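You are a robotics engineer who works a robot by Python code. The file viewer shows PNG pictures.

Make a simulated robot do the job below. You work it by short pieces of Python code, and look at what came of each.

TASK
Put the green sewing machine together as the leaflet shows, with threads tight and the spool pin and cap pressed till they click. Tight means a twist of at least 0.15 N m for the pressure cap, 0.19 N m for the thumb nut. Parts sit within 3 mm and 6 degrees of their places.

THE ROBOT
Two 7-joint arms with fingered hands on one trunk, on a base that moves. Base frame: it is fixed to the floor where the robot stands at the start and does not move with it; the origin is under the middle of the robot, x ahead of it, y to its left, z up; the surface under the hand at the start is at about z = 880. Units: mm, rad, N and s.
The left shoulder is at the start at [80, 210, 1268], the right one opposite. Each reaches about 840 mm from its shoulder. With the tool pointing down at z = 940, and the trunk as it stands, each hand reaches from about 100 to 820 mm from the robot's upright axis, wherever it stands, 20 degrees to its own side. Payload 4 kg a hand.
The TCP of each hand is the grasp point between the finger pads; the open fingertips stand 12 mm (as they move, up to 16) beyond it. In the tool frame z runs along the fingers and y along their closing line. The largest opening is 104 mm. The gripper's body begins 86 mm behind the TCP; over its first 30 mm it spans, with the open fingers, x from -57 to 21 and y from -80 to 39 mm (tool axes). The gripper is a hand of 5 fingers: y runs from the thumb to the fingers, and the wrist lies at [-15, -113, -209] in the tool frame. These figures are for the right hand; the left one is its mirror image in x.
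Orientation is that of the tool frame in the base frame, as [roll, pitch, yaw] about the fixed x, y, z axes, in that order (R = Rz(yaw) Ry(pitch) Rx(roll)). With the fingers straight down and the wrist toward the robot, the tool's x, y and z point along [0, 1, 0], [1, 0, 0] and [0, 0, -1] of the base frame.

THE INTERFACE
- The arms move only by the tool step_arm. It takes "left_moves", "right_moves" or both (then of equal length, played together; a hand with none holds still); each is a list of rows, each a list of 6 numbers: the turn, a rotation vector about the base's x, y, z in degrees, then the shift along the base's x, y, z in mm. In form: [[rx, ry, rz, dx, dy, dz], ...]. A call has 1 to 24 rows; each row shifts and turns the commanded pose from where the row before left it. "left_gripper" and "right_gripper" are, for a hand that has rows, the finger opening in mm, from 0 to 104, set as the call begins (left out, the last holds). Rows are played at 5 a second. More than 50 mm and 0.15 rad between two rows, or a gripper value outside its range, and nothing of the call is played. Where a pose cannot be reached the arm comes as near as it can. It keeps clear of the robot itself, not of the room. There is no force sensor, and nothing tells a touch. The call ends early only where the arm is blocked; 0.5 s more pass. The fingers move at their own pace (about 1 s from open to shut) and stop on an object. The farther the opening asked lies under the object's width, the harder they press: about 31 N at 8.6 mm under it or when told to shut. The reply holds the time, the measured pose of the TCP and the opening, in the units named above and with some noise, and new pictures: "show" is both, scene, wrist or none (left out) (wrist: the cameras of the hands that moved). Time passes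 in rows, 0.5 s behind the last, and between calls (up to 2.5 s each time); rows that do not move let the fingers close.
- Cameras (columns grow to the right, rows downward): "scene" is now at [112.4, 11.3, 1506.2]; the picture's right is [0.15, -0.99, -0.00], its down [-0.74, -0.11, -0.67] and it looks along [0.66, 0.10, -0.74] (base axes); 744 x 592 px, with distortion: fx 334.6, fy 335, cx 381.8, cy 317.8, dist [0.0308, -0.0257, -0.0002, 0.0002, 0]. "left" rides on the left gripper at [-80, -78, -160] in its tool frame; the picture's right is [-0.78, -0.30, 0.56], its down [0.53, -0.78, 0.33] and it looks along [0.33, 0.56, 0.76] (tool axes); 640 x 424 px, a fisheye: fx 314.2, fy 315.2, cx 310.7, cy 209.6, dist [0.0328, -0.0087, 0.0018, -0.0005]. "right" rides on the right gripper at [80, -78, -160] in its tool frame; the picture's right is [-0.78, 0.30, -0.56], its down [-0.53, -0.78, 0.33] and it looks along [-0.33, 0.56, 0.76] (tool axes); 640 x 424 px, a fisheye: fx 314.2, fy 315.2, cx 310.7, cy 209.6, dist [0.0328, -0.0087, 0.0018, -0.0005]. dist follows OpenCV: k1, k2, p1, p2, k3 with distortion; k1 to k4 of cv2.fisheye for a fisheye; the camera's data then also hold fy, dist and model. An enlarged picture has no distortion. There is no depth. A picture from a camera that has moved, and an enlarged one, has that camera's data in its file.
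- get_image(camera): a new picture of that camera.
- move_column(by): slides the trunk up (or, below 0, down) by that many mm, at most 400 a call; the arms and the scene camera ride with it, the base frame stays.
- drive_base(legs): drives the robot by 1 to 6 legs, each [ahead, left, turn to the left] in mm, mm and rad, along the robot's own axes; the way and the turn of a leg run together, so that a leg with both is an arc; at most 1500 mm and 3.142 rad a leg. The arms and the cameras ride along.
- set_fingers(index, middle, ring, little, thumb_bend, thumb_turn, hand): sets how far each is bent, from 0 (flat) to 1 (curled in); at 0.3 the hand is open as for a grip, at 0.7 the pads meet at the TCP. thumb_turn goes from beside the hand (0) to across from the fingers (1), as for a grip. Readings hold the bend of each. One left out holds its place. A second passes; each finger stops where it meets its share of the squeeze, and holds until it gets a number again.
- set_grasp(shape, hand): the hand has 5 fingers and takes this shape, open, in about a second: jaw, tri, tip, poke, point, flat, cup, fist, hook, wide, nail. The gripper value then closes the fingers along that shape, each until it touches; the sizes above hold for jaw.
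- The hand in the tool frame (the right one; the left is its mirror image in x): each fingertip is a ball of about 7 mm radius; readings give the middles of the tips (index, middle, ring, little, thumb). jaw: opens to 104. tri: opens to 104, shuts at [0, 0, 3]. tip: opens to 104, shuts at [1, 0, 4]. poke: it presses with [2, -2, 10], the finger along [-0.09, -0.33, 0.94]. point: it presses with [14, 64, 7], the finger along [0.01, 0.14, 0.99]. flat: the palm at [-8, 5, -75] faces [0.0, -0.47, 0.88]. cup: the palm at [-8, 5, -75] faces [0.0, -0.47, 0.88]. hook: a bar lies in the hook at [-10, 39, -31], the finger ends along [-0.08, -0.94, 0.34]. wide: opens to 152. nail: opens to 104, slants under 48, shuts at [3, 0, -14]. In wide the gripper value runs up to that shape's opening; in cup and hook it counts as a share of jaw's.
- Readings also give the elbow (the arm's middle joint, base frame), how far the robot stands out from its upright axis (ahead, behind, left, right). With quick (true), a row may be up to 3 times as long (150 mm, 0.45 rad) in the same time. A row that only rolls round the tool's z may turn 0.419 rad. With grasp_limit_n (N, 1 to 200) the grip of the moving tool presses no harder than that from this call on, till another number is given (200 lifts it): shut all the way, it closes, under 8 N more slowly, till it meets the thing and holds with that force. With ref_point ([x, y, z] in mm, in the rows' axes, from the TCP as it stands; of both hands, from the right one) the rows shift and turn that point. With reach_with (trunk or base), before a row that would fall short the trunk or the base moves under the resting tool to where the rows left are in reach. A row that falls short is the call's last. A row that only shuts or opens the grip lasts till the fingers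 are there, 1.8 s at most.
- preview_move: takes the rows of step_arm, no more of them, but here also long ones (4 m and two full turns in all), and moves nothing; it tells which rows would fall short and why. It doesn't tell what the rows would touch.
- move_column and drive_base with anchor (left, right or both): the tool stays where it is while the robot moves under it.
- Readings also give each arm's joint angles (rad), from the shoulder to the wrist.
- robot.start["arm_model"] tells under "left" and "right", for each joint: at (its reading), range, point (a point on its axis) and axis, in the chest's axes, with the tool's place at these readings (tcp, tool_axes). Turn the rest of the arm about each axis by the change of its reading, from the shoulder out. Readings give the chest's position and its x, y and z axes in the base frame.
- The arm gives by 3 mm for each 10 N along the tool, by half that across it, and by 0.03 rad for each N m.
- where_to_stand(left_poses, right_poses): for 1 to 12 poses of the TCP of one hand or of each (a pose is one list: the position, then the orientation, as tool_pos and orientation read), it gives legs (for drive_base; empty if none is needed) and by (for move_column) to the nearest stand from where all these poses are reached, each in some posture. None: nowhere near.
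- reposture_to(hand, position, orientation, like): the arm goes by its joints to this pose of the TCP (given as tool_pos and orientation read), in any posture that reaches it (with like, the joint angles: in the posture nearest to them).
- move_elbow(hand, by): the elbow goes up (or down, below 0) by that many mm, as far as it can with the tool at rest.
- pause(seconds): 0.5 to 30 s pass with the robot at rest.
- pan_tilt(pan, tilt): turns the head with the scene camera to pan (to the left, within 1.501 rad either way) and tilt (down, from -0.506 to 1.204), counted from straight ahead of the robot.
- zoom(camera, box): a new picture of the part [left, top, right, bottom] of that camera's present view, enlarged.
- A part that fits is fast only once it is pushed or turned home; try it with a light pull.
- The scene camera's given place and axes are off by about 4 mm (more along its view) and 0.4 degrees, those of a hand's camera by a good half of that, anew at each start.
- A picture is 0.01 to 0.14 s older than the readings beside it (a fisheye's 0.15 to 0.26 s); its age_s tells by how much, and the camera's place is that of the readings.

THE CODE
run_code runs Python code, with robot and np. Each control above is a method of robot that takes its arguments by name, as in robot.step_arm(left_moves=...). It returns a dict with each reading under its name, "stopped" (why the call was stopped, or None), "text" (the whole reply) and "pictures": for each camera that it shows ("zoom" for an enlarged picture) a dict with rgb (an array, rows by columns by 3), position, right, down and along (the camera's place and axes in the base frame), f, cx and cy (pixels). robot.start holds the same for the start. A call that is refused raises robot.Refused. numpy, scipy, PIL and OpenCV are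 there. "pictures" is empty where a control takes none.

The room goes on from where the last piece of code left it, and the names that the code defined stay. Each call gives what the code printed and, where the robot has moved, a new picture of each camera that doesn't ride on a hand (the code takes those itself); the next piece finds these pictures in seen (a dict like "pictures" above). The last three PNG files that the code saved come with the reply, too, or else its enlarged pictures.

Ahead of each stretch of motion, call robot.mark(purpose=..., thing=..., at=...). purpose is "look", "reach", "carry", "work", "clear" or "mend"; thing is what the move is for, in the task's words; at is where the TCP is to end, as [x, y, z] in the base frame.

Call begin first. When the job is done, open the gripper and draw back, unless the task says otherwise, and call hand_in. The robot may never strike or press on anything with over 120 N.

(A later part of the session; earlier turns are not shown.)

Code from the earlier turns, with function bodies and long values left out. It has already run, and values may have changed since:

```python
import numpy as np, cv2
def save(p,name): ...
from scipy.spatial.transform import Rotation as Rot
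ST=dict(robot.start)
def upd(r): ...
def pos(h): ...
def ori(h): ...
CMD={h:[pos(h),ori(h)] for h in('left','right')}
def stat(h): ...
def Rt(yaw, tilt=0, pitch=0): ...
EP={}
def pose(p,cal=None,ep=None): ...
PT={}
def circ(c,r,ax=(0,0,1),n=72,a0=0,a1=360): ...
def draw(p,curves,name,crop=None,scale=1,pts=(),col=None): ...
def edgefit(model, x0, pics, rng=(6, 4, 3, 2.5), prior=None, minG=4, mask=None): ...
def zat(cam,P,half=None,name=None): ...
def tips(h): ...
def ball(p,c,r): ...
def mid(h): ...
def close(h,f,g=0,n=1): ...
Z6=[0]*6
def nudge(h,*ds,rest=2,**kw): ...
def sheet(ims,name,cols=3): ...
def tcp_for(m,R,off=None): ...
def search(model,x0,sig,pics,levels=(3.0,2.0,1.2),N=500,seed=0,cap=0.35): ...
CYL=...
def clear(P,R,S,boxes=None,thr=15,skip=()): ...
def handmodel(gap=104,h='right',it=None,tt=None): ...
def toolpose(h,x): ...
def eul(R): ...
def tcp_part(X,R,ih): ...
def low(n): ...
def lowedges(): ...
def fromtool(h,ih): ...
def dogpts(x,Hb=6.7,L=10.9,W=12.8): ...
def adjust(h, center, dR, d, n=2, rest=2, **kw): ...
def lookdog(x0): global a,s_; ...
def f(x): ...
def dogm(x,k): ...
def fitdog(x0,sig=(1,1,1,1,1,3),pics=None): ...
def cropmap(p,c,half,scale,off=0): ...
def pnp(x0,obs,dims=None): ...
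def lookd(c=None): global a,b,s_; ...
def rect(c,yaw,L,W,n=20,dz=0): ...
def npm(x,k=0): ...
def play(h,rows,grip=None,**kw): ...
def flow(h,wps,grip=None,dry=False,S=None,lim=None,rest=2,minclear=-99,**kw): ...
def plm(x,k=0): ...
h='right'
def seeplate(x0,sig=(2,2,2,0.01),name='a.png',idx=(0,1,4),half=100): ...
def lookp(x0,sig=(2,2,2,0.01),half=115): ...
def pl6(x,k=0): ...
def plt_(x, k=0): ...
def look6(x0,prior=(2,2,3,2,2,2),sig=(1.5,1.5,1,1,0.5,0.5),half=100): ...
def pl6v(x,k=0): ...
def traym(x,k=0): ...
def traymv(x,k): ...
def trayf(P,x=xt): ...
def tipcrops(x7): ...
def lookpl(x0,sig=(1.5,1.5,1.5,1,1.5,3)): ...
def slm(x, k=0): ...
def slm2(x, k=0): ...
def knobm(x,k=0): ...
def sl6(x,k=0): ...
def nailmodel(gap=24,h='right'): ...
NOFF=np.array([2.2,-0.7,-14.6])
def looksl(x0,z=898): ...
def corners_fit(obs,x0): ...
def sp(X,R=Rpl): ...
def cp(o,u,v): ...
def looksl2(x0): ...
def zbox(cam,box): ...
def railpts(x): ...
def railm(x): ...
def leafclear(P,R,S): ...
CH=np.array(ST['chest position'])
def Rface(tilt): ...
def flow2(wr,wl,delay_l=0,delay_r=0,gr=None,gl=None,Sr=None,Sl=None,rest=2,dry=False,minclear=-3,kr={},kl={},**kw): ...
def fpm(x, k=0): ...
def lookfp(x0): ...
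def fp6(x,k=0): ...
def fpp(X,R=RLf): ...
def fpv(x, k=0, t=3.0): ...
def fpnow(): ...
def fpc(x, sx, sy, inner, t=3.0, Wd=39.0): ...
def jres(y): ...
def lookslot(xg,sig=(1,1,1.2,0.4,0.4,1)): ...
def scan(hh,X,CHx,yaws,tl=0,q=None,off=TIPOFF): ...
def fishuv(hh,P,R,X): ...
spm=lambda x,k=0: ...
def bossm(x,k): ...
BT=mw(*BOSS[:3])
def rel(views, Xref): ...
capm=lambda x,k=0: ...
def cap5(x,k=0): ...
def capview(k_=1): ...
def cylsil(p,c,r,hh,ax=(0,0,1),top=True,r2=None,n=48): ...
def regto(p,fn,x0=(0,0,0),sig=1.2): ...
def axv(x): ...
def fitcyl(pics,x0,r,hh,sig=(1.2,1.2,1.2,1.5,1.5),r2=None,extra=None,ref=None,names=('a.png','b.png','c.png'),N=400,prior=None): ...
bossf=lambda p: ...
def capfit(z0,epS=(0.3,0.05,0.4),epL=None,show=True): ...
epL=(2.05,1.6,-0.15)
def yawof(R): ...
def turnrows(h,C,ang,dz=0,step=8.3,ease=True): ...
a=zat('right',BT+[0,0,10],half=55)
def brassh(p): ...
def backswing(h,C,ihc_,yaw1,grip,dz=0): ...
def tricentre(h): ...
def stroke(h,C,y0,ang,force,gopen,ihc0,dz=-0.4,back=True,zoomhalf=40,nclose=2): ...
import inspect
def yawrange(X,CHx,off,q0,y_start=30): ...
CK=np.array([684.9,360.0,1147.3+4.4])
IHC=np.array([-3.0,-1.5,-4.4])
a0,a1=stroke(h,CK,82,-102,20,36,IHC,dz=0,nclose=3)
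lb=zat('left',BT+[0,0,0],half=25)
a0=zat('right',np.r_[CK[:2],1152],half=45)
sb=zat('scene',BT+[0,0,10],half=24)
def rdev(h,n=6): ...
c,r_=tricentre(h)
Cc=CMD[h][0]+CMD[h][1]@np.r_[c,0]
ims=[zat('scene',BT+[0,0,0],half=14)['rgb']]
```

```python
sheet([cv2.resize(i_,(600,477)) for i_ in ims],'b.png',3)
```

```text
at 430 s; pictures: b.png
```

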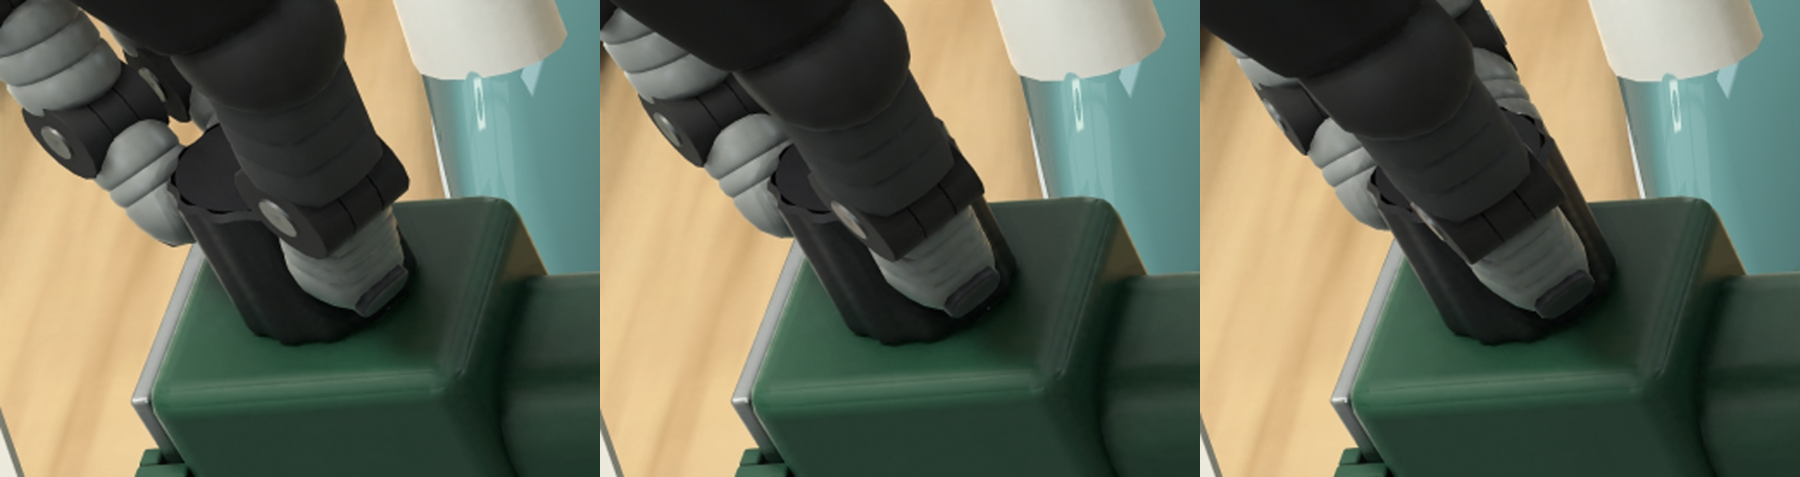

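```python
z=zbox('scene',[30,275,170,370]); save(z,'a.png')
print({k:(np.round(v[0],1) if hasattr(v[0],'__len__') else v[0],v[1:]) for k,v in CYL.items()} if isinstance(CYL,dict) else CYL)
print(PT)
z=zat('scene',trayf(np.array([820.2,-55.3,892])),half=28); save(z,'b.png')
z=zat('left',np.array([677.5,295.1,1135]),half=25); save(z,'c.png')
```

```text
{'spool': (np.float64(652.6835484638082), (np.float64(-219.03818153627398), 15, 940)), 'pin': (np.float64(696.6339829852376), (np.float64(-245.9944295203231), 4, 965)), 'pinstand': (np.float64(695.9323271283573), (np.float64(-245.6983230217359), 10, 902)), 'rpin': (np.float64(774.5894110928035), (np.float64(-349.3446072151384), 8, np.float64(933.8181839848323))), 'wheel': (np.float64(769.2367525913394), (np.float64(-264.29136493375506), 56, 902)), 'hub': (np.float64(769.2367525913394), (np.float64(-264.29136493375506), 13, 917.5)), 'pspring': (531, (-256, 3, 902)), 'tspring': (np.float64(620.7362668278444), (np.float64(-153.32646554733452), 8.5, np.float64(901.7758255010915))), 'scap': (np.float64(728.4883717717913), (np.float64(-360.7517780720845), 13, np.float64(902.8628279842465))), 'collar': (np.float64(674.2320965201467), (np.float64(-83.71637960966768), 15, 898.2)), 'nut': (np.float64(741.8910475301778), (np.float64(-4.139270160893471), 13, 899)), 'peg': (np.float64(697.1767495484397), (np.float64(-199.6906996008245), 3, 901))}
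{'felt': array([806.12, -15.93, 892.41]), 'disc1': array([819.69, -55.15, 892.66]), 'nut': array([747.36,  -4.54, 898.78]), 'collar': array([678.68, -83.58, 899.36]), 'nph': array([ 778.94, -151.02,  891.49]), 'npc': array([ 751.14, -108.4 ,  891.48]), 'bobbin': array([ 664.82, -159.36,  901.13]), 'spool': array([ 656.86, -218.97,  939.83]), 'wheel': array([ 773.11, -265.06,  917.37]), 'pin': array([ 700.68, -246.34,  964.16]), 'disc2': array([ 541.52, -206.84,  892.65]), 'fp1': array([526.84, -29.63, 891.47]), 'fp2': array([ 493.31, -122.61,  891.5 ]), 'fp3': array([564.21, -43.06, 891.48]), 'fp4': array([ 529.7 , -136.38,  891.5 ]), 'slBL': array([ 675.67, -286.96,  891.93]), 'sock': array([ 663.1 ,  149.54, 1131.23]), 'shole': array([ 655.87,   79.78, 1081.92]), 'bedBR': array([721.74,  89.11, 936.03]), 'boss': array([ 685.86,  360.33, 1137.3 ]), 'stud': array([ 677.49,  295.05, 1150.03]), 'bedFL': array([585.15, 423.87, 936.01]), 'bedBL': array([747.03, 406.2 , 938.92]), 'recFL': array([592.58, 410.06, 935.99]), 'recFR': array([584.38, 327.7 , 936.04]), 'recBR': array([706.09, 315.58, 936.01]), 'recBL': array([714.18, 397.96, 936.04]), 'pkFL': array([671.22, 374.1 , 931.59]), 'pkFR': array([668.63, 347.31, 931.53]), 'pkBR': array([691.12, 345.16, 931.57]), 'pkBL': array([693.63, 372.01, 931.59]), 'wBL': array([647.92, 399.09, 931.54]), 'wBR': array([640.8 , 327.62, 931.56]), 'wFL': array([600.27, 403.79, 931.57]), 'wFR': array([593.11, 332.39, 931.63]), 'footFL': array([673.12, 368.2 , 970.74]), 'footFR': array([671.78, 352.68, 970.75]), 'footBL': array([700.31, 365.65, 970.83]), 'bedFLlow': array([585.53, 424.03, 901.71]), 'race': array([ 510.47, -330.37,  901.4 ]), 'slFL': array([ 612.78, -290.29,  891.93]), 'raceS': array([619.97, 365.01, 919.12]), 'pcap': array([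 538.79, -161.51,  916.07]), 'pspring': array([ 535.06, -255.61,  910.38]), 'tspring': array([ 625.32, -153.21,  901.78]), 'scap': array([ 731.92, -361.23,  902.86]), 'rpin': array([ 778.08, -350.08,  933.82]), 'rstand': array([ 780.28, -351.91,  907.46]), 'slknob': array([ 645.64, -328.37,  904.03]), 'fpknob': array([528.85, -82.29, 906.34]), 'pinstand': array([ 698.08, -243.63,  907.64])}
at 430 s; pictures: a.png, b.png, c.png
```

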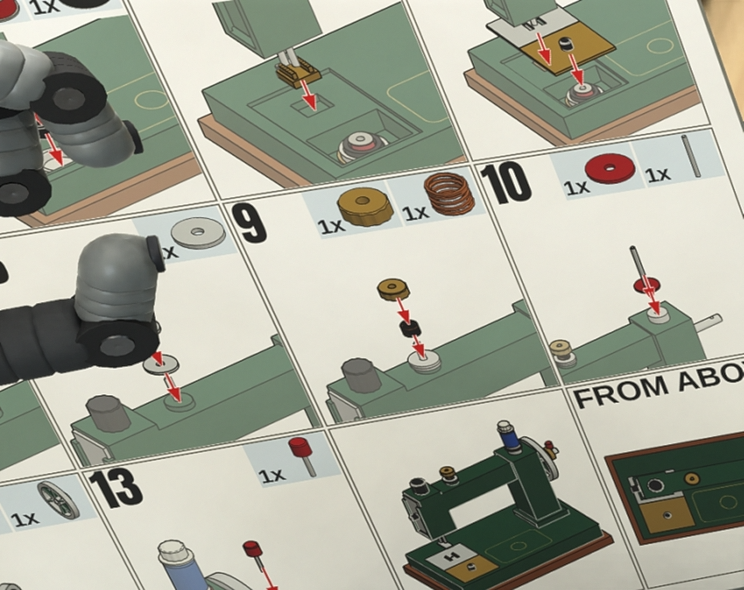

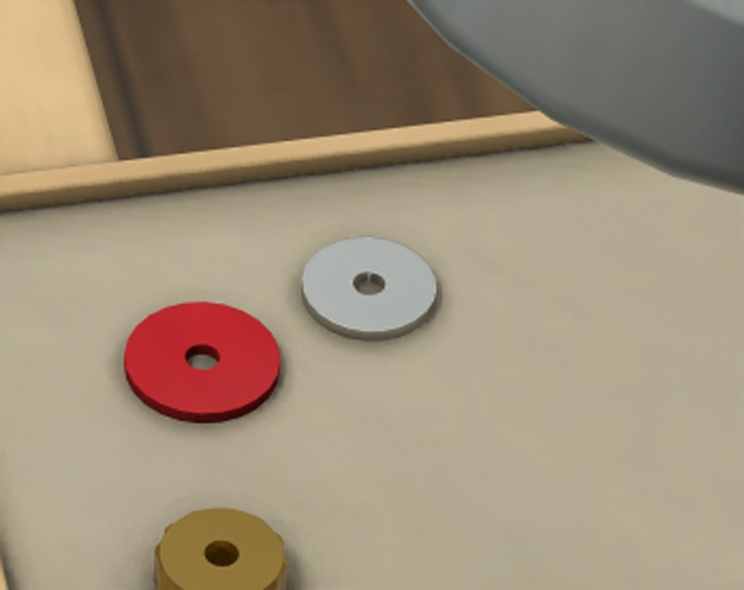

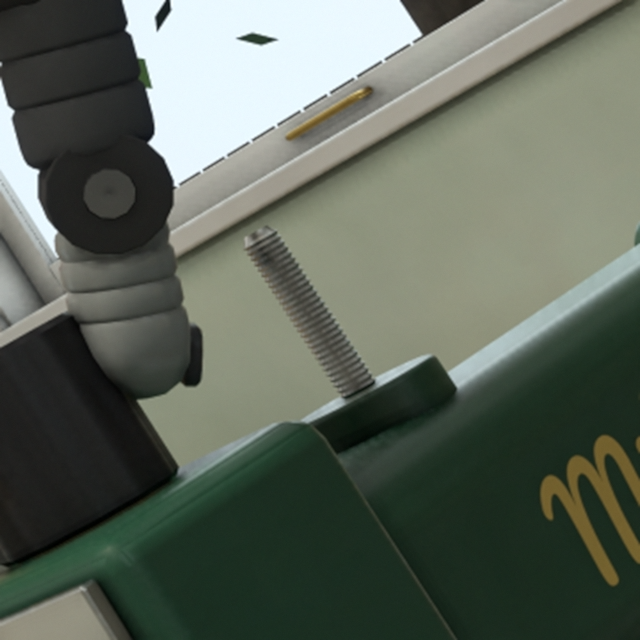

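```python
CYL.pop('pspring',None)
CYL['pcap']=(BT[0],BT[1],13.6,1152.5)
D1=trayf(np.array([820.2,-55.3,892.0])); D2=trayf(np.array([541.9,-207.2,892.0])); FE=trayf(np.array([806.7,-16.1,891.9]))
CYL['felt']=(FE[0],FE[1],16,892.0)
z=zat('scene',D1,half=20)
m=lambda x,k:[circ([x[0],x[1],892.0],13.9),circ([x[0],x[1],892.0],3.35,n=30)]
x=search(m,D1[:2],[1.5,1.5],[z],N=150); x=edgefit(m,x,[z]); draw(z,m(x,0),'a.png'); print(D1,x)
for yw in (-40,-20,0,20,35,50,65):
    R=Rt(yw,0); P=tcp_for(np.r_[D1[:2],889.6+7],R,NOFF)
    Ps=tcp_for(np.r_[677.5,295.1,1123+7],R,NOFF)
    print(yw,clear(P,R,nailmodel(40),thr=8),'| stud',clear(Ps,R,nailmodel(40),thr=12))
print(scan('right',np.r_[D1[:2],896.6],CH,[-40,-20,0,20,35,50,65],off=NOFF))
print(scan('right',np.r_[D2[:2],896.6],CH,[-40,-20,0,20,35,50,65],off=NOFF))
for yw in (-40,-20,0,20,35,50,65):
    R=Rt(yw,0); P=tcp_for(np.r_[D2[:2],889.6+7],R,NOFF); print(yw,clear(P,R,nailmodel(40),thr=8))
```

```text
search [814.75 -54.43] 97.0
fit [814.79 -54.52] med res 0.25 n 102
[815.07 -54.33 892.  ] [814.79 -54.52]
-40 {'felt': (1.6, [1, -33, -17]), 'rimB': (-1.7, [3, 37, -19])} | stud {'arm': (11.9, [2, 26, -14]), 'stud': (-0.5, [-9, 4, -33])}
-20 {'rimB': (-3.1, [3, 31, -17])} | stud {'stud': (-0.4, [-9, 4, -33])}
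0 {'rimB': (-4.1, [3, 31, -17])} | stud {'stud': (-1.3, [-9, 4, -33])}
20 {'rimB': (-3.1, [3, 37, -19])} | stud {'stud': (-1.5, [-9, 4, -33])}
35 {'rimB': (-1.1, [4, 43, -22])} | stud {'head': (9.6, [4, 43, -22]), 'arm': (11.7, [2, 26, -14]), 'stud': (-1.1, [-9, 4, -33])}
50 {'rimB': (3.1, [4, 43, -22])} | stud {'head': (5.0, [4, 43, -22]), 'arm': (11.7, [2, 26, -14]), 'boss': (9.3, [6, 54, -32]), 'stud': (-0.4, [-9, 4, -33]), 'pcap': (7.6, [7, 55, -42])}
65 {'felt': (6.5, [3, 31, -17])} | stud {'head': (3.3, [3, 37, -19]), 'arm': (11.7, [2, 26, -14]), 'boss': (-4.9, [6, 54, -32]), 'stud': (-0.1, [-9, 4, -33]), 'pcap': (-7.9, [7, 60, -38])}
-40:ok0.61/3 -20:ok0.73/3 0:ok0.73/3 20:ok0.61/3 35:ok0.40/3 50:X0.01/3 65:X0.01/3
-40:ok0.70/3 -20:ok0.71/3 0:ok0.63/5 20:ok0.49/5 35:ok0.39/5 50:ok0.30/5 65:ok0.23/5
-40 {}
-20 {'rimF': (4.8, [1, -52, -23])}
0 {'rimF': (3.0, [1, -52, -23])}
20 {'rimF': (6.1, [1, -52, -23])}
35 {}
50 {}
65 {}
at 430 s; pictures: a.png
```

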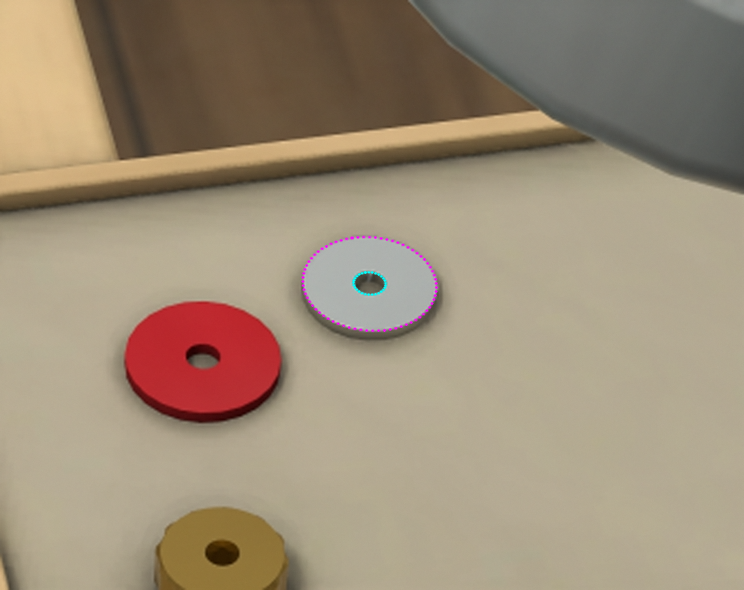

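```python
D1=np.r_[x,892.0]
R=Rt(40,0); P=tcp_for(np.r_[D1[:2],889.6+7],R,NOFF); print(clear(P,R,nailmodel(34),thr=8), scan('right',np.r_[D1[:2],896.6],CH,[35,40,42],off=NOFF))
robot.mark(purpose='clear',thing='pressure cap',at=[680,345,1195])
play(h,[Z6],grip=50,grasp_limit_n=200)
flow(h,[(CMD[h][0]+[0,0,25],None),(CMD[h][0]+[0,-25,52],Rt(28,0))],rest=0,S=handmodel(50),v=25,v1=14)
upd(robot.set_grasp(shape='nail',hand='right'))
lb=zat('left',BT+[0,0,0],half=25); save(lb,'a.png')
robot.mark(purpose='reach',thing='first tension disc',at=[float(v) for v in P])
flow(h,[([715,120,1190],Rt(33,0)),([790,-10,1050],Rt(38,0)),(P+[0,0,28],R)],grip=34,S=nailmodel(34),dry=True)
```

```text
{'rimB': (0.9, [4, 40, -22])} 35:ok0.41/3 40:ok0.31/3 42:ok0.26/3
rows 4 near {} | every row is in reach
right t 432.9 pos [ 686.2  336.8 1201. ] dev [0.33 0.04 3.2 ] rot dev [-0.19 -0.14 -0.26] gap 51.0
elbow [481.6, -1.2, 1343.0] [-0.206, 1.815, -1.445, 0.895, 1.299, -1.295, 0.648]
rows 16 near {} | every row is in reach
at 434 s; pictures: scene, a.png
```

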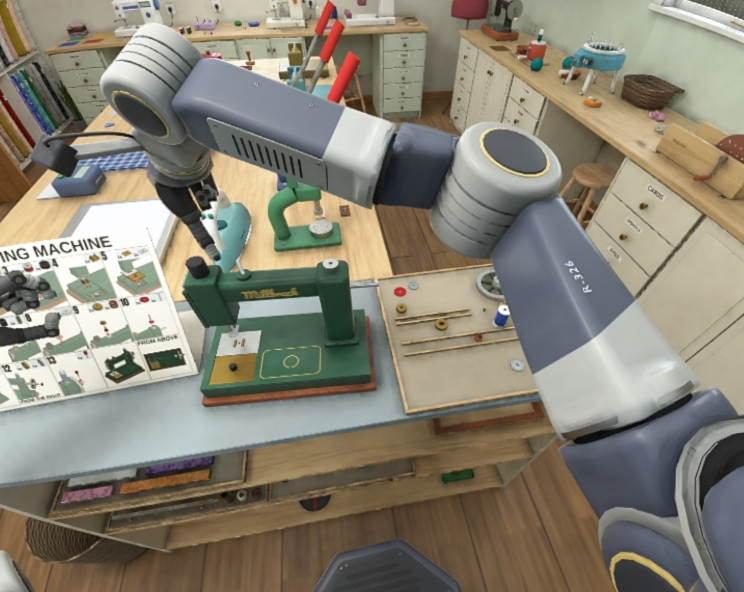

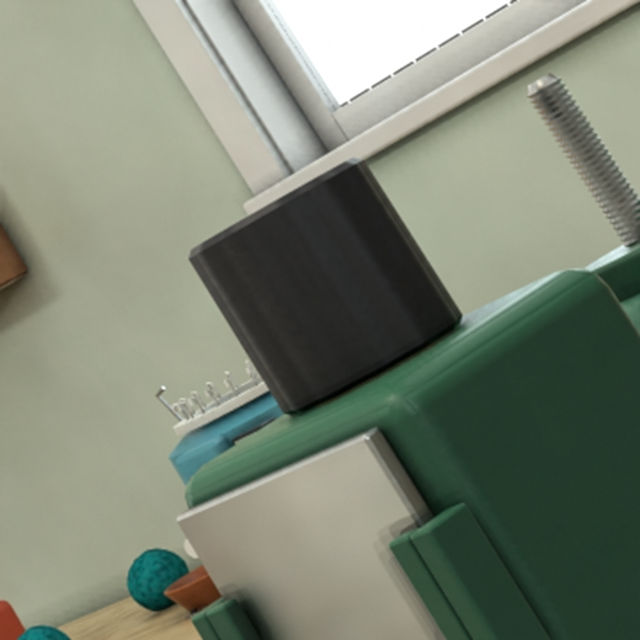

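```python
SD=np.array([677.5,295.1,1150.0])
sv=[zat('scene',SD-[0,0,12],half=16),zat('left',SD-[0,0,12],half=22),zat('right',SD-[0,0,12],half=30)]
sheet([cv2.resize(draw(p_,cylsil(p_,SD,3,27)+[circ(SD-[0,0,27],11)],None),(640,int(640*p_['rgb'].shape[0]/p_['rgb'].shape[1])))[:509] for p_ in sv],'a.png',3)
flow(h,[([715,120,1190],Rt(33,0)),([790,-10,1050],Rt(38,0)),(P+[0,0,28],R)],grip=34,S=nailmodel(34))
a=zat('right',D1,half=55); save(a,'b.png'); sb=zat('scene',D1+[0,0,10],half=24); save(sb,'c.png'); print(ST['right_fingertips'],mid(h))
```

```text
Traceback (most recent call last):
  File "code250", line 4, in <module>
    sheet([cv2.resize(draw(p_,cylsil(p_,SD,3,27)+[circ(SD-[0,0,27],11)],None),(640,int(640*p_['rgb'].shape[0]/p_['rgb'].shape[1])))[:509] for p_ in sv],'a.png',3)
    ~~~~~^^^^^^^^^^^^^^^^^^^^^^^^^^^^^^^^^^^^^^^^^^^^^^^^^^^^^^^^^^^^^^^^^^^^^^^^^^^^^^^^^^^^^^^^^^^^^^^^^^^^^^^^^^^^^^^^^^^^^^^^^^^^^^^^^^^^^^^^^^^^^^^^^^^^^^^^^
  File "code43", line 18, in sheet
    Image.fromarray(np.vstack([np.hstack(ims[i:i+cols]) for i in range(0,len(ims),cols)])).save(name)
                               ~~~~~~~~~^^^^^^^^^^^^^^^
ValueError: all the input array dimensions except for the concatenation axis must match exactly, but along dimension 0, the array at index 0 has size 507 and the array at index 1 has size 509
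at 434 s; pictures: 1287_zoom.png, 1289_zoom.png, 1291_zoom.png
```

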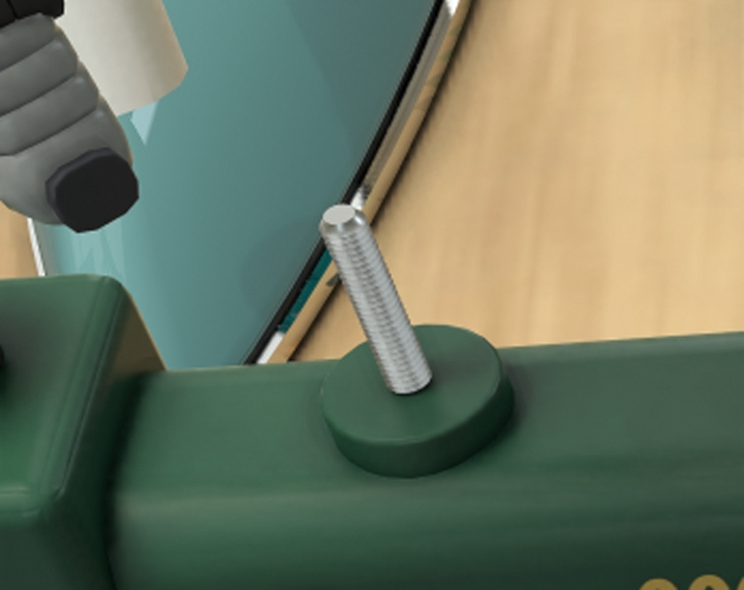

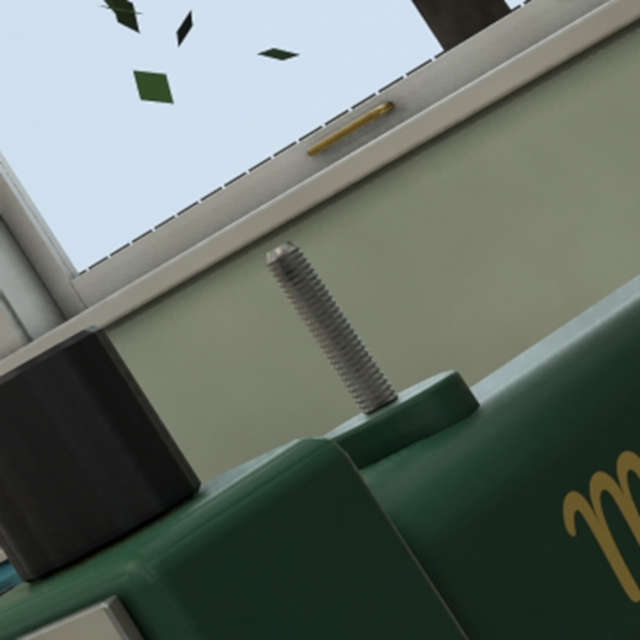

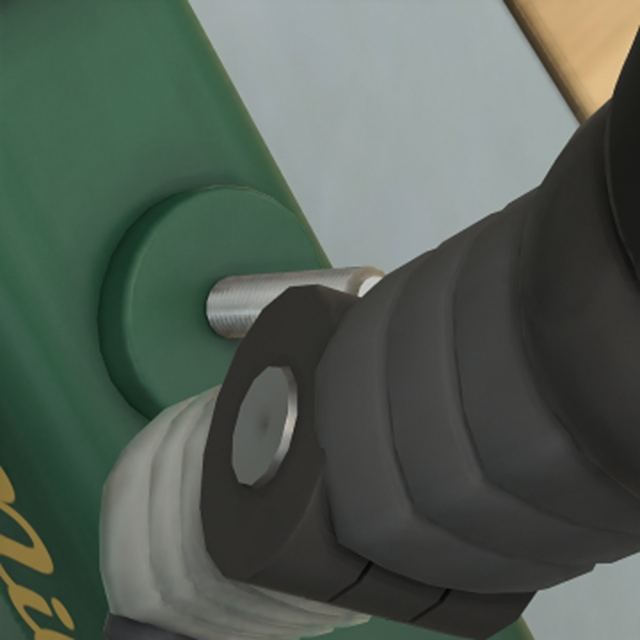

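```python
def sheet2(ims,name,size=600,cols=3):
    o=[]
    for i_ in ims:
        c=np.zeros((size,size,3),np.uint8); s=size/max(i_.shape[:2]); r=cv2.resize(i_,None,fx=s,fy=s,interpolation=cv2.INTER_AREA)[:size,:size]; c[:r.shape[0],:r.shape[1]]=r; o.append(c)
    sheet(o,name,min(cols,len(o)))
EP[sv[0]['ep']]=np.r_[0.3,0.05,0.4,0,0,0]; EP[sv[1]['ep']]=np.r_[epL,0,0,0]
def studm(x,p): # x: top xyz, height, radius, pad radius
    c=np.array(x[:3]); s=cylsil(p,c-[0,0,1.2],x[4],x[3]-1.2)[1:]; return s+[circ(c,1.8,n=16),circ(c-[0,0,x[3]],x[5],n=40)]
m=lambda x,k:studm(x,sv[k])[:(5 if k!=1 else 4)]
xs=search(m,[*SD,27,2.8,10.5],[1,1,1,1,0.1,0.5],sv[:2],N=300); xs=edgefit(m,xs,sv[:2],rng=(2.5,2))
sheet2([draw(p_,studm(xs,p_),None) for p_ in sv],'a.png')
flow(h,[([715,120,1190],Rt(33,0)),([790,-10,1050],Rt(38,0)),(P+[0,0,28],R)],grip=34,S=nailmodel(34))
a=zat('right',D1,half=55); save(a,'b.png'); sb=zat('scene',D1+[0,0,10],half=24); save(sb,'c.png'); print(ST['right_fingertips'],mid(h))
```

```text
search [ 678.74  295.51 1150.15   29.49    2.7    12.08] 223.8
Traceback (most recent call last):
  File "code251", line 11, in <module>
    xs=search(m,[*SD,27,2.8,10.5],[1,1,1,1,0.1,0.5],sv[:2],N=300); xs=edgefit(m,xs,sv[:2],rng=(2.5,2))
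                                                                      ~~~~~~~^^^^^^^^^^^^^^^^^^^^^^^^^
  File "code19", line 74, in edgefit
    s=least_squares(f,x,loss='cauchy',f_scale=0.7); x=s.x
  File "code19", line 71, in f
    res=[((pj(pics[k],ms[k][j])-q)*nn).sum(1)[ok] for k,j,q,nn,ok in T]
           ~~~~~~~~~~~~~~~~~~~~^~
ValueError: operands could not be broadcast together with shapes (43,2) (42,2)
at 434 s; pictures: none, as the robot has not moved
```

```python
def studm(x,p): # x: top xyz, height, radius, pad radius
    c=np.array(x[:3]); s=cylsil(p,c-[0,0,1.2],x[4],x[3]-1.2)[1:]
    s=[s[0]]+[np.linspace(q[0],q[-1],30) for q in s[1:]]
    return s+[circ(c,1.8,n=16),circ(c-[0,0,x[3]],x[5],n=40)]
xs=search(m,[678.5,295.4,1150.1,29,2.8,12],[1,1,1,1,0.1,0.5],sv[:2],N=300); xs=edgefit(m,xs,sv[:2],rng=(2.5,2))
sheet2([draw(p_,studm(xs,p_),None) for p_ in sv],'a.png')
flow(h,[([715,120,1190],Rt(33,0)),([790,-10,1050],Rt(38,0)),(P+[0,0,28],R)],grip=34,S=nailmodel(34))
a=zat('right',D1,half=55); save(a,'b.png'); sb=zat('scene',D1+[0,0,10],half=24); save(sb,'c.png'); print(ST['right_fingertips'],mid(h))
```

```text
search [ 678.84  295.33 1150.29   29.58    2.59   11.76] 188.5
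fit [ 678.96  295.21 1150.41   29.86    2.58   11.72] med res 0.37 n 215
rows 16 near {} | every row is in reach
right t 438.3 pos [816.6 -58.2 909.1] dev [-0.14 -2.45 -0.9 ] rot dev [-0.18  0.04 -0.34] gap 34.6
elbow [443.1, -174.9, 1163.4] [0.415, 1.229, -1.262, 0.483, 1.611, -0.92, -0.841]
[[1.6, 24.1, -14.1], [-9.3, -3.9, -48.2], [-25.0, -7.3, -56.1], [-35.8, -9.0, -61.9], [1.2, -25.7, -15.6]] [815.1  -57.59 923.95]
at 438 s; pictures: scene, a.png, b.png, c.png
```

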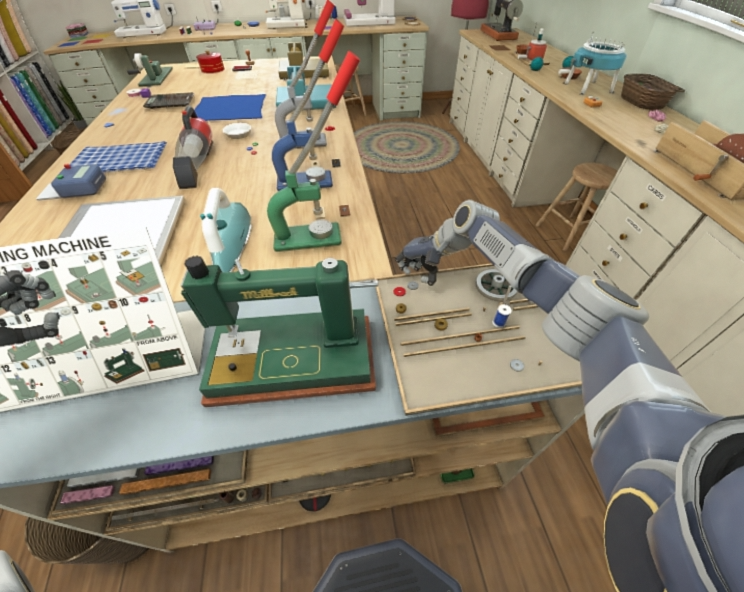

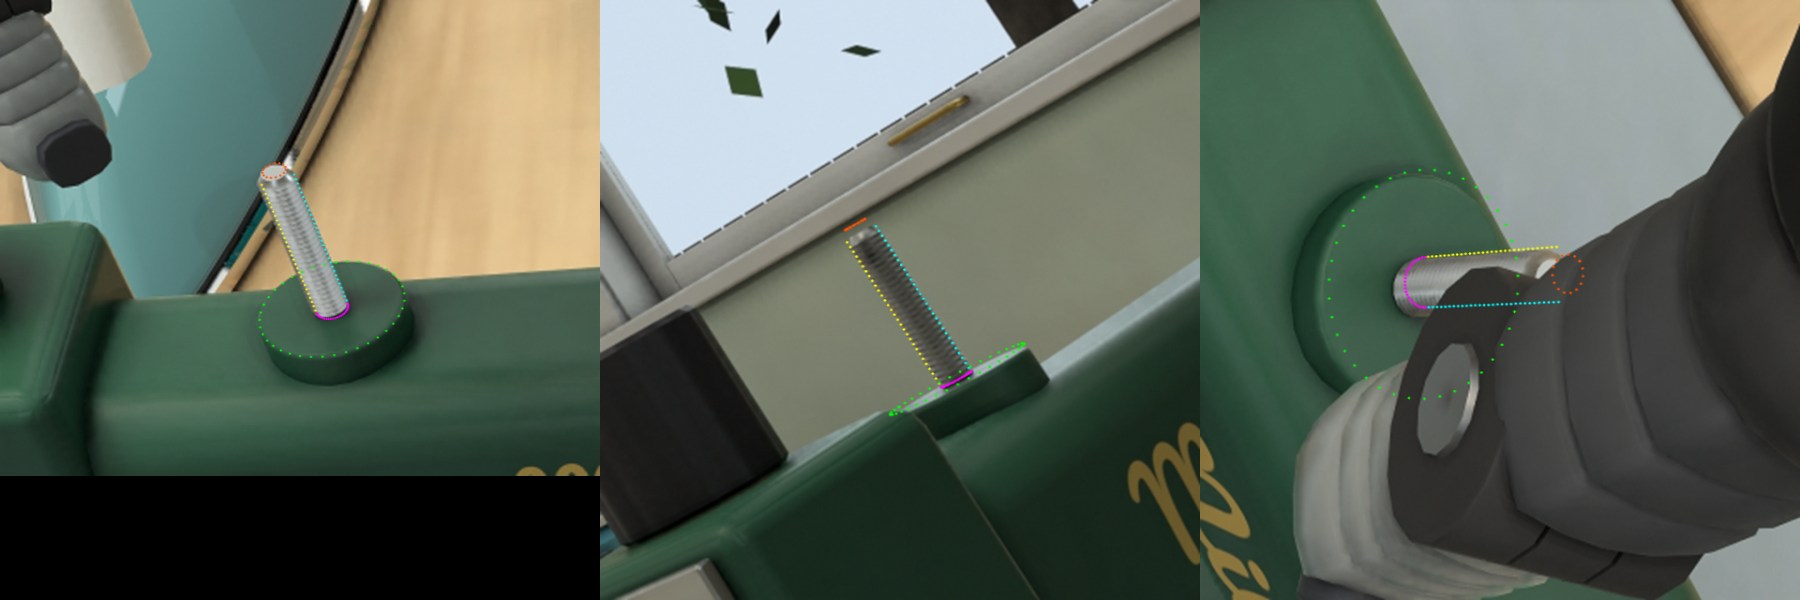

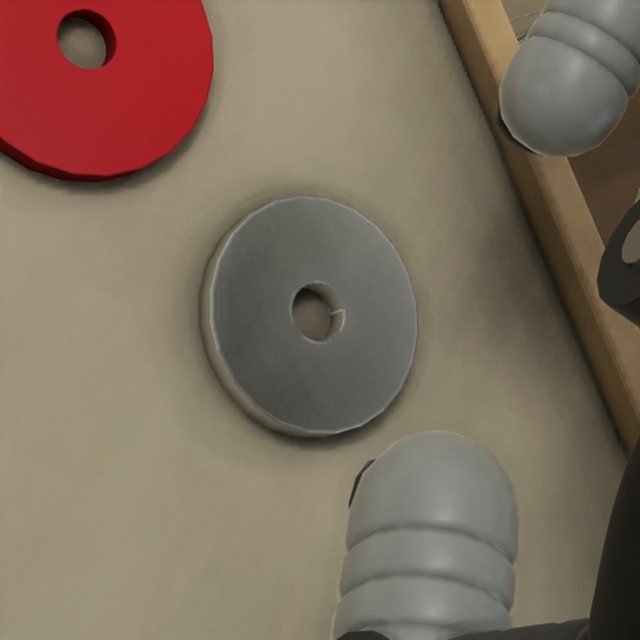

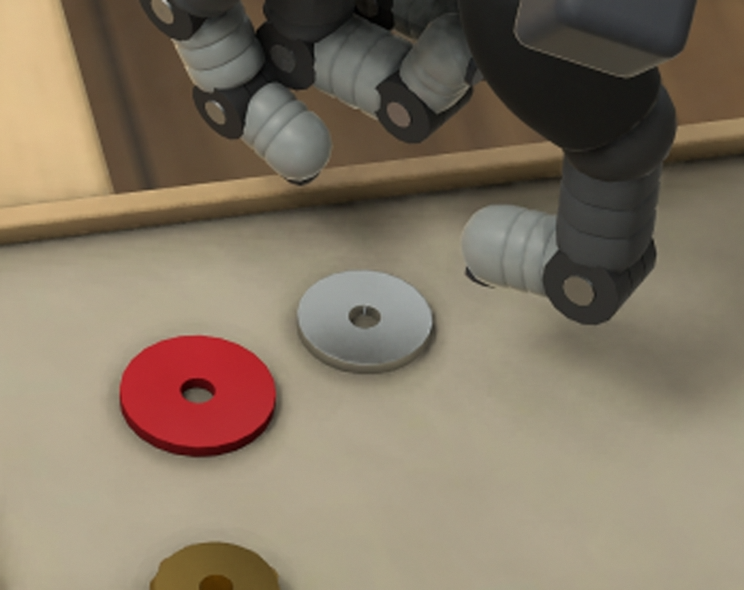

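```python
SD=np.array([678.9,295.25,1150.1])
def discfit(pics,c0,z,ro=13.9,ri=3.35,names=('a.png','b.png'),sig=2):
    out=[]
    for p_,n_ in zip(pics,names):
        m=lambda x,k:[circ([x[0],x[1],z],ro*x[2]),circ([x[0],x[1],z],ri*x[2],n=30)]
        x=search(m,[*c0[:2],1],[sig,sig,0.01],[p_],N=150); x=edgefit(m,x,[p_],rng=(3,2)); draw(p_,m(x,0)+[ball(p_,t_,7) for t_ in tips(h)[[0,4]]],n_); out.append(x)
    return out
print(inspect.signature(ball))
o=discfit([a,sb],D1,892.0); print(o,mid(h),pos(h))
```

```text
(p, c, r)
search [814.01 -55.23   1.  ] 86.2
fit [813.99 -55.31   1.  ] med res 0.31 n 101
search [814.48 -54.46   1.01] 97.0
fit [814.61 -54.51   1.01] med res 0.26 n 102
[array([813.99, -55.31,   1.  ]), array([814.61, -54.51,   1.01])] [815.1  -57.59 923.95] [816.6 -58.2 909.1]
at 438 s; pictures: a.png, b.png
```

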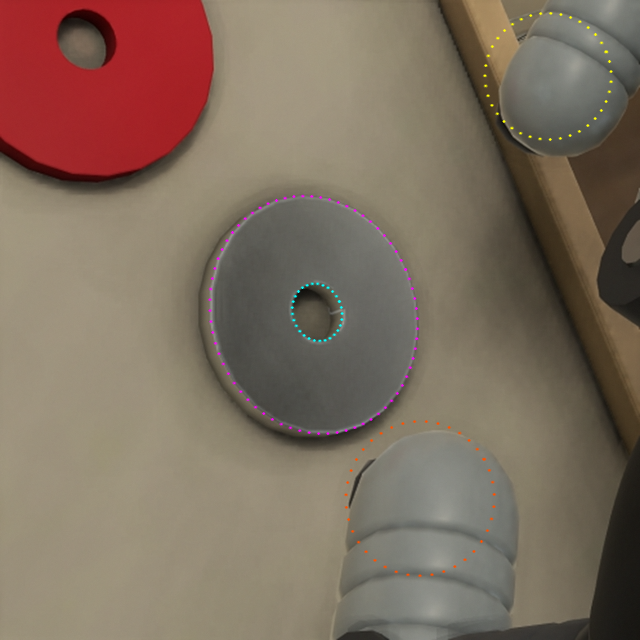

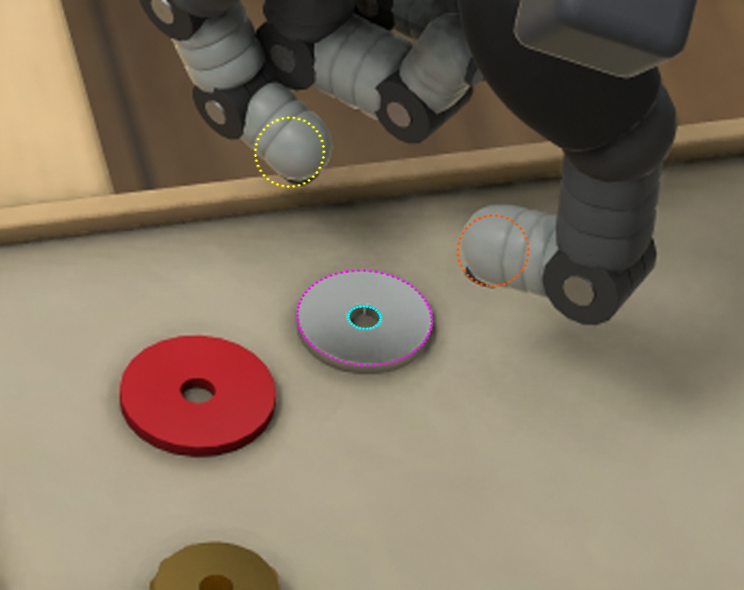

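```python
nudge(h,[-1.0,2.2,-10],[-0.6,1.2,-10],[0,0,-5],[0,0,-2.5],rest=2)
a=zat('right',D1,half=50); save(a,'a.png'); sb=zat('scene',D1+[0,0,5],half=22); save(sb,'b.png'); print(ST['right_fingertips'],mid(h))
```

```text
right t 439.6 pos [814.8 -53.  882.2] dev [-0.34 -0.65 -0.3 ] rot dev [-0.18  0.04 -0.34] gap 34.6
[[1.6, 24.1, -14.1], [-9.3, -3.9, -48.2], [-25.0, -7.3, -56.1], [-35.8, -9.0, -61.9], [1.2, -25.7, -15.6]] [813.3  -52.39 897.05]
at 440 s; pictures: scene, a.png, b.png
```

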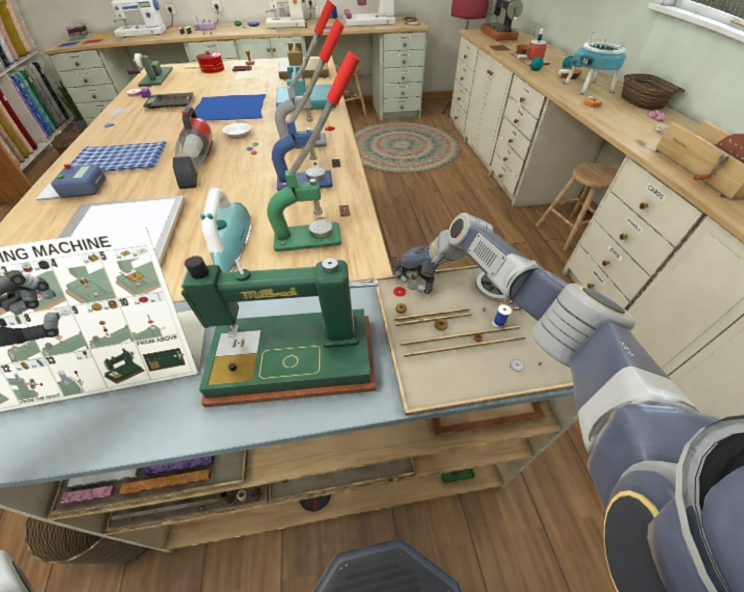

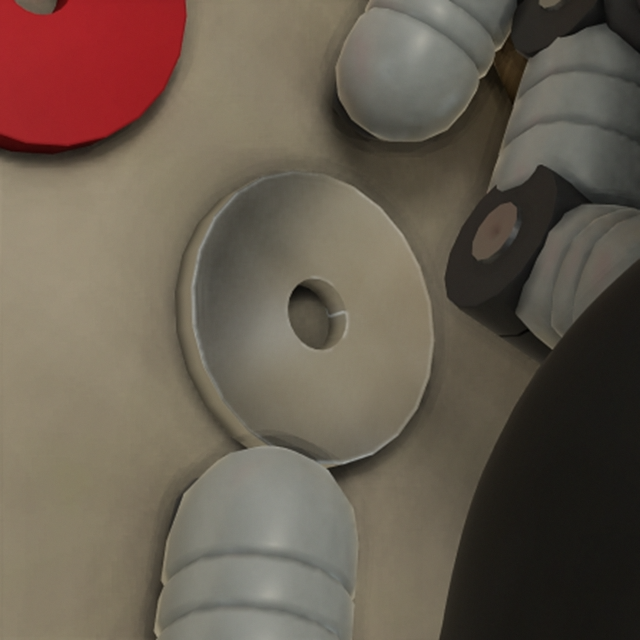

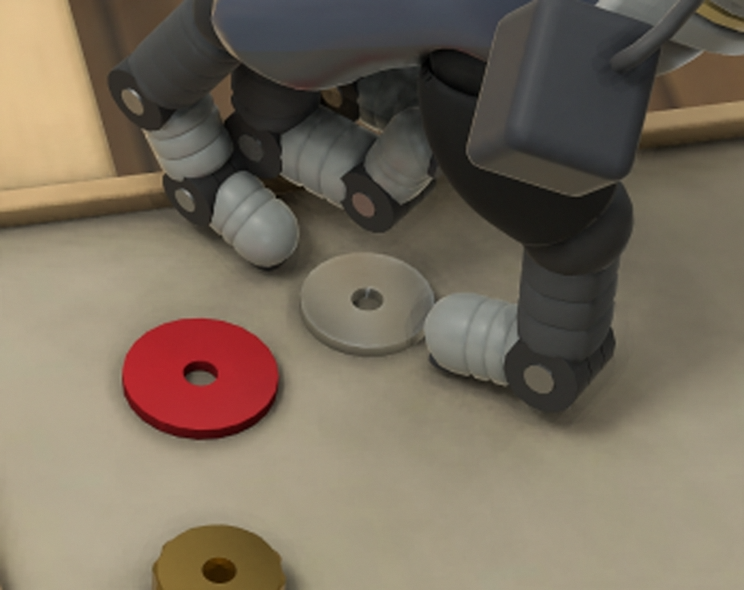

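```python
o=discfit([a,sb],D1,892.0); print(o,mid(h))
d=np.r_[o[0][:2]-mid(h)[:2]-[0.6,-0.9],0]; print(d)
d=np.clip(d,-2.2,2.2)
nudge(h,d,[0,0,-1.6],rest=1); print(ST['right_fingertips'],mid(h))
close(h,6,n=2)
a=zat('right',D1,half=50); save(a,'a.png'); sb=zat('scene',D1+[0,0,5],half=22); save(sb,'b.png')
```

```text
search [815.25 -55.54   0.99] 86.6
fit [815.23 -55.53   0.99] med res 0.47 n 97
search [814.72 -54.48   1.  ] 90.7
fit [814.72 -54.52   1.01] med res 0.27 n 98
[array([815.23, -55.53,   0.99]), array([814.72, -54.52,   1.01])] [813.3  -52.39 897.05]
[ 1.33 -2.24  0.  ]
right t 440.3 pos [815.6 -53.3 882.3] dev [-0.87  1.25  1.4 ] rot dev [-0.18  0.04 -0.34] gap 34.6
[[1.6, 24.1, -14.1], [-9.3, -3.9, -48.2], [-25.0, -7.3, -56.1], [-35.8, -9.0, -61.9], [1.2, -25.7, -15.6]] [814.1  -52.69 897.15]
right t 442.0 pos [815.5 -53.4 882.5] dev [-0.97  1.15  1.6 ] rot dev [-0.18  0.04 -0.34] gap 21.6
tips [3.0, 17.6, -13.9] [1.8, -19.7, -14.8] mid [813.17 -52.18 896.85]
at 442 s; pictures: scene, a.png, b.png
```

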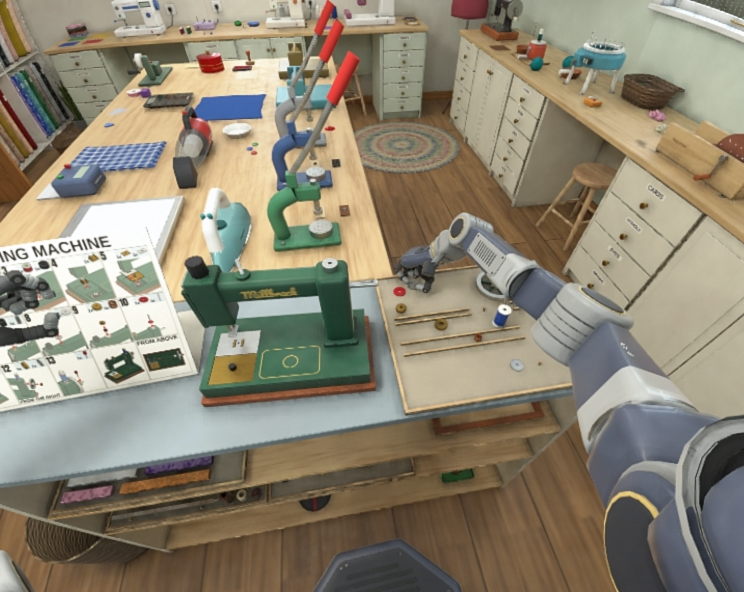

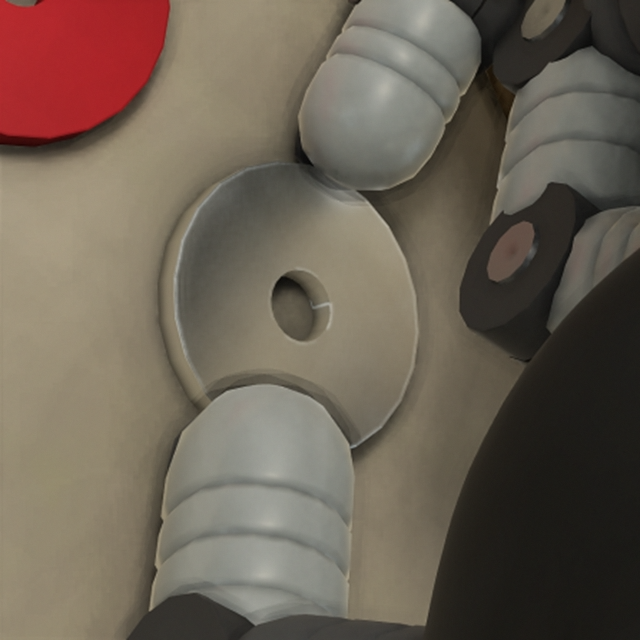

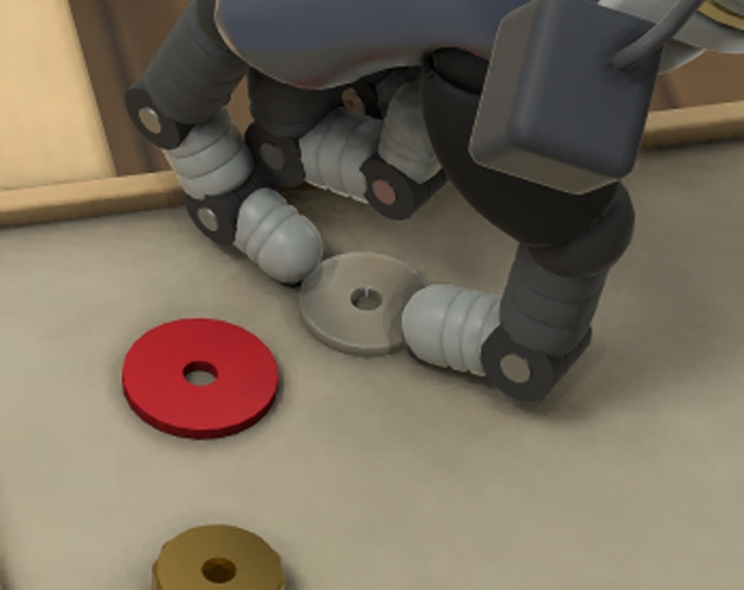

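```python
robot.mark(purpose='carry',thing='first tension disc',at=[680,294,1150])
nudge(h,[0,0,5],[0,0,8],[0,0,8],rest=1)
a=zat('right',mid(h)-[0,0,5],half=50); save(a,'a.png'); sb=zat('scene',mid(h)-[0,0,5],half=22); save(sb,'b.png'); print(ST['right_fingertips'],mid(h))
```

```text
right t 443.1 pos [814.4 -53.6 903.4] dev [-2.07  0.95  1.5 ] rot dev [-0.18  0.04 -0.34] gap 21.4
[[3.0, 17.6, -13.9], [-8.7, -1.5, -59.7], [-25.1, -5.7, -64.8], [-37.6, -6.9, -70.7], [3.9, -19.4, -14.1]] [811.52 -51.47 917.4 ]
at 443 s; pictures: scene, a.png, b.png
```

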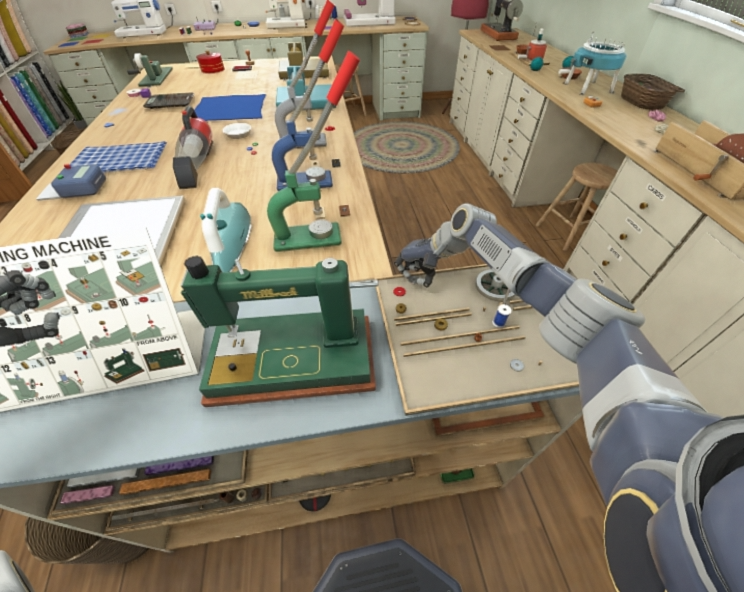

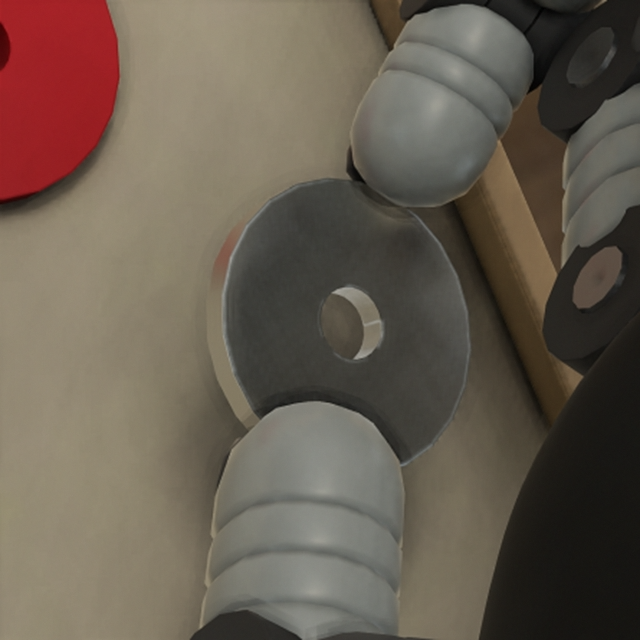

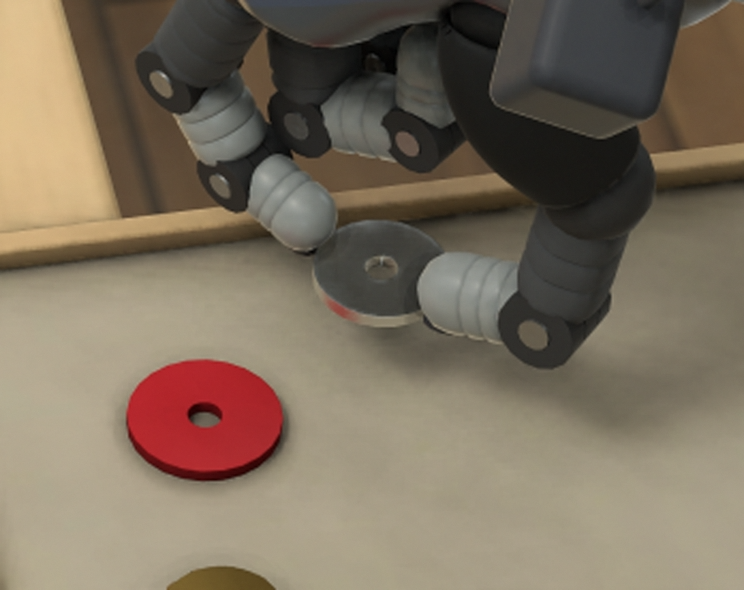

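```python
def ringm(x,p,ro,ri,th):
    ax=axv(x[3:5]); c=np.array(x[:3]); return [circ(c,ro,ax,n=72),circ(c,ri,ax,n=30),cylsil(p,c,ro,th,ax)[1]]
def ringfit(pics,c0,ro,ri,th,t0=(0,0),sig=(1.2,1.2,1.2,3,3),names=('a.png','b.png','c.png'),ref=None,N=400,shift=False):
    if shift:  # second picture may be shifted against the first
        def m(x,k):
            if k==0: return ringm(x,pics[k],ro,ri,th)
            v=x[:3]-pose(pics[k])[0]; v/=np.linalg.norm(v); e1=np.cross(v,[0,0,1.]); e1/=np.linalg.norm(e1); e2=np.cross(v,e1)
            return [c+x[5]*e1+x[6]*e2 for c in ringm(x,pics[k],ro,ri,th)]
        x0=np.r_[c0,t0,0,0]; sg=np.r_[sig,0.8,0.8]; pr=np.r_[5,5,5,20,20,1.0,1.0]
    else:
        m=lambda x,k:ringm(x,pics[k],ro,ri,th); x0=np.r_[c0,t0]; sg=sig; pr=None
    x=search(m,x0,sg,pics,N=N); x=edgefit(m,x,pics,rng=(3,2),prior=pr)
    for k,p_ in enumerate(pics): draw(p_,m(x,k)+(ref(p_) if ref else []),names[k])
    return x
xd=ringfit([a,sb],mid(h)+[1,-1.5,-4.5],13.9,3.35,2.3,shift=True)
ihd=ori(h).T@(xd[:3]-pos(h)); axd=ori(h).T@axv(xd[3:5]); print(ihd,axd)
```

```text
search [814.05 -54.25 913.29  -2.22  -0.16   0.47  -0.25] 145.0
fit [814.26 -54.33 913.1   -1.29  -0.32   0.47  -0.42] med res 0.35 n 183
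[-0.49 -0.6  -9.7 ] [ 0.01 -0.02 -1.  ]
at 443 s; pictures: a.png, b.png
```

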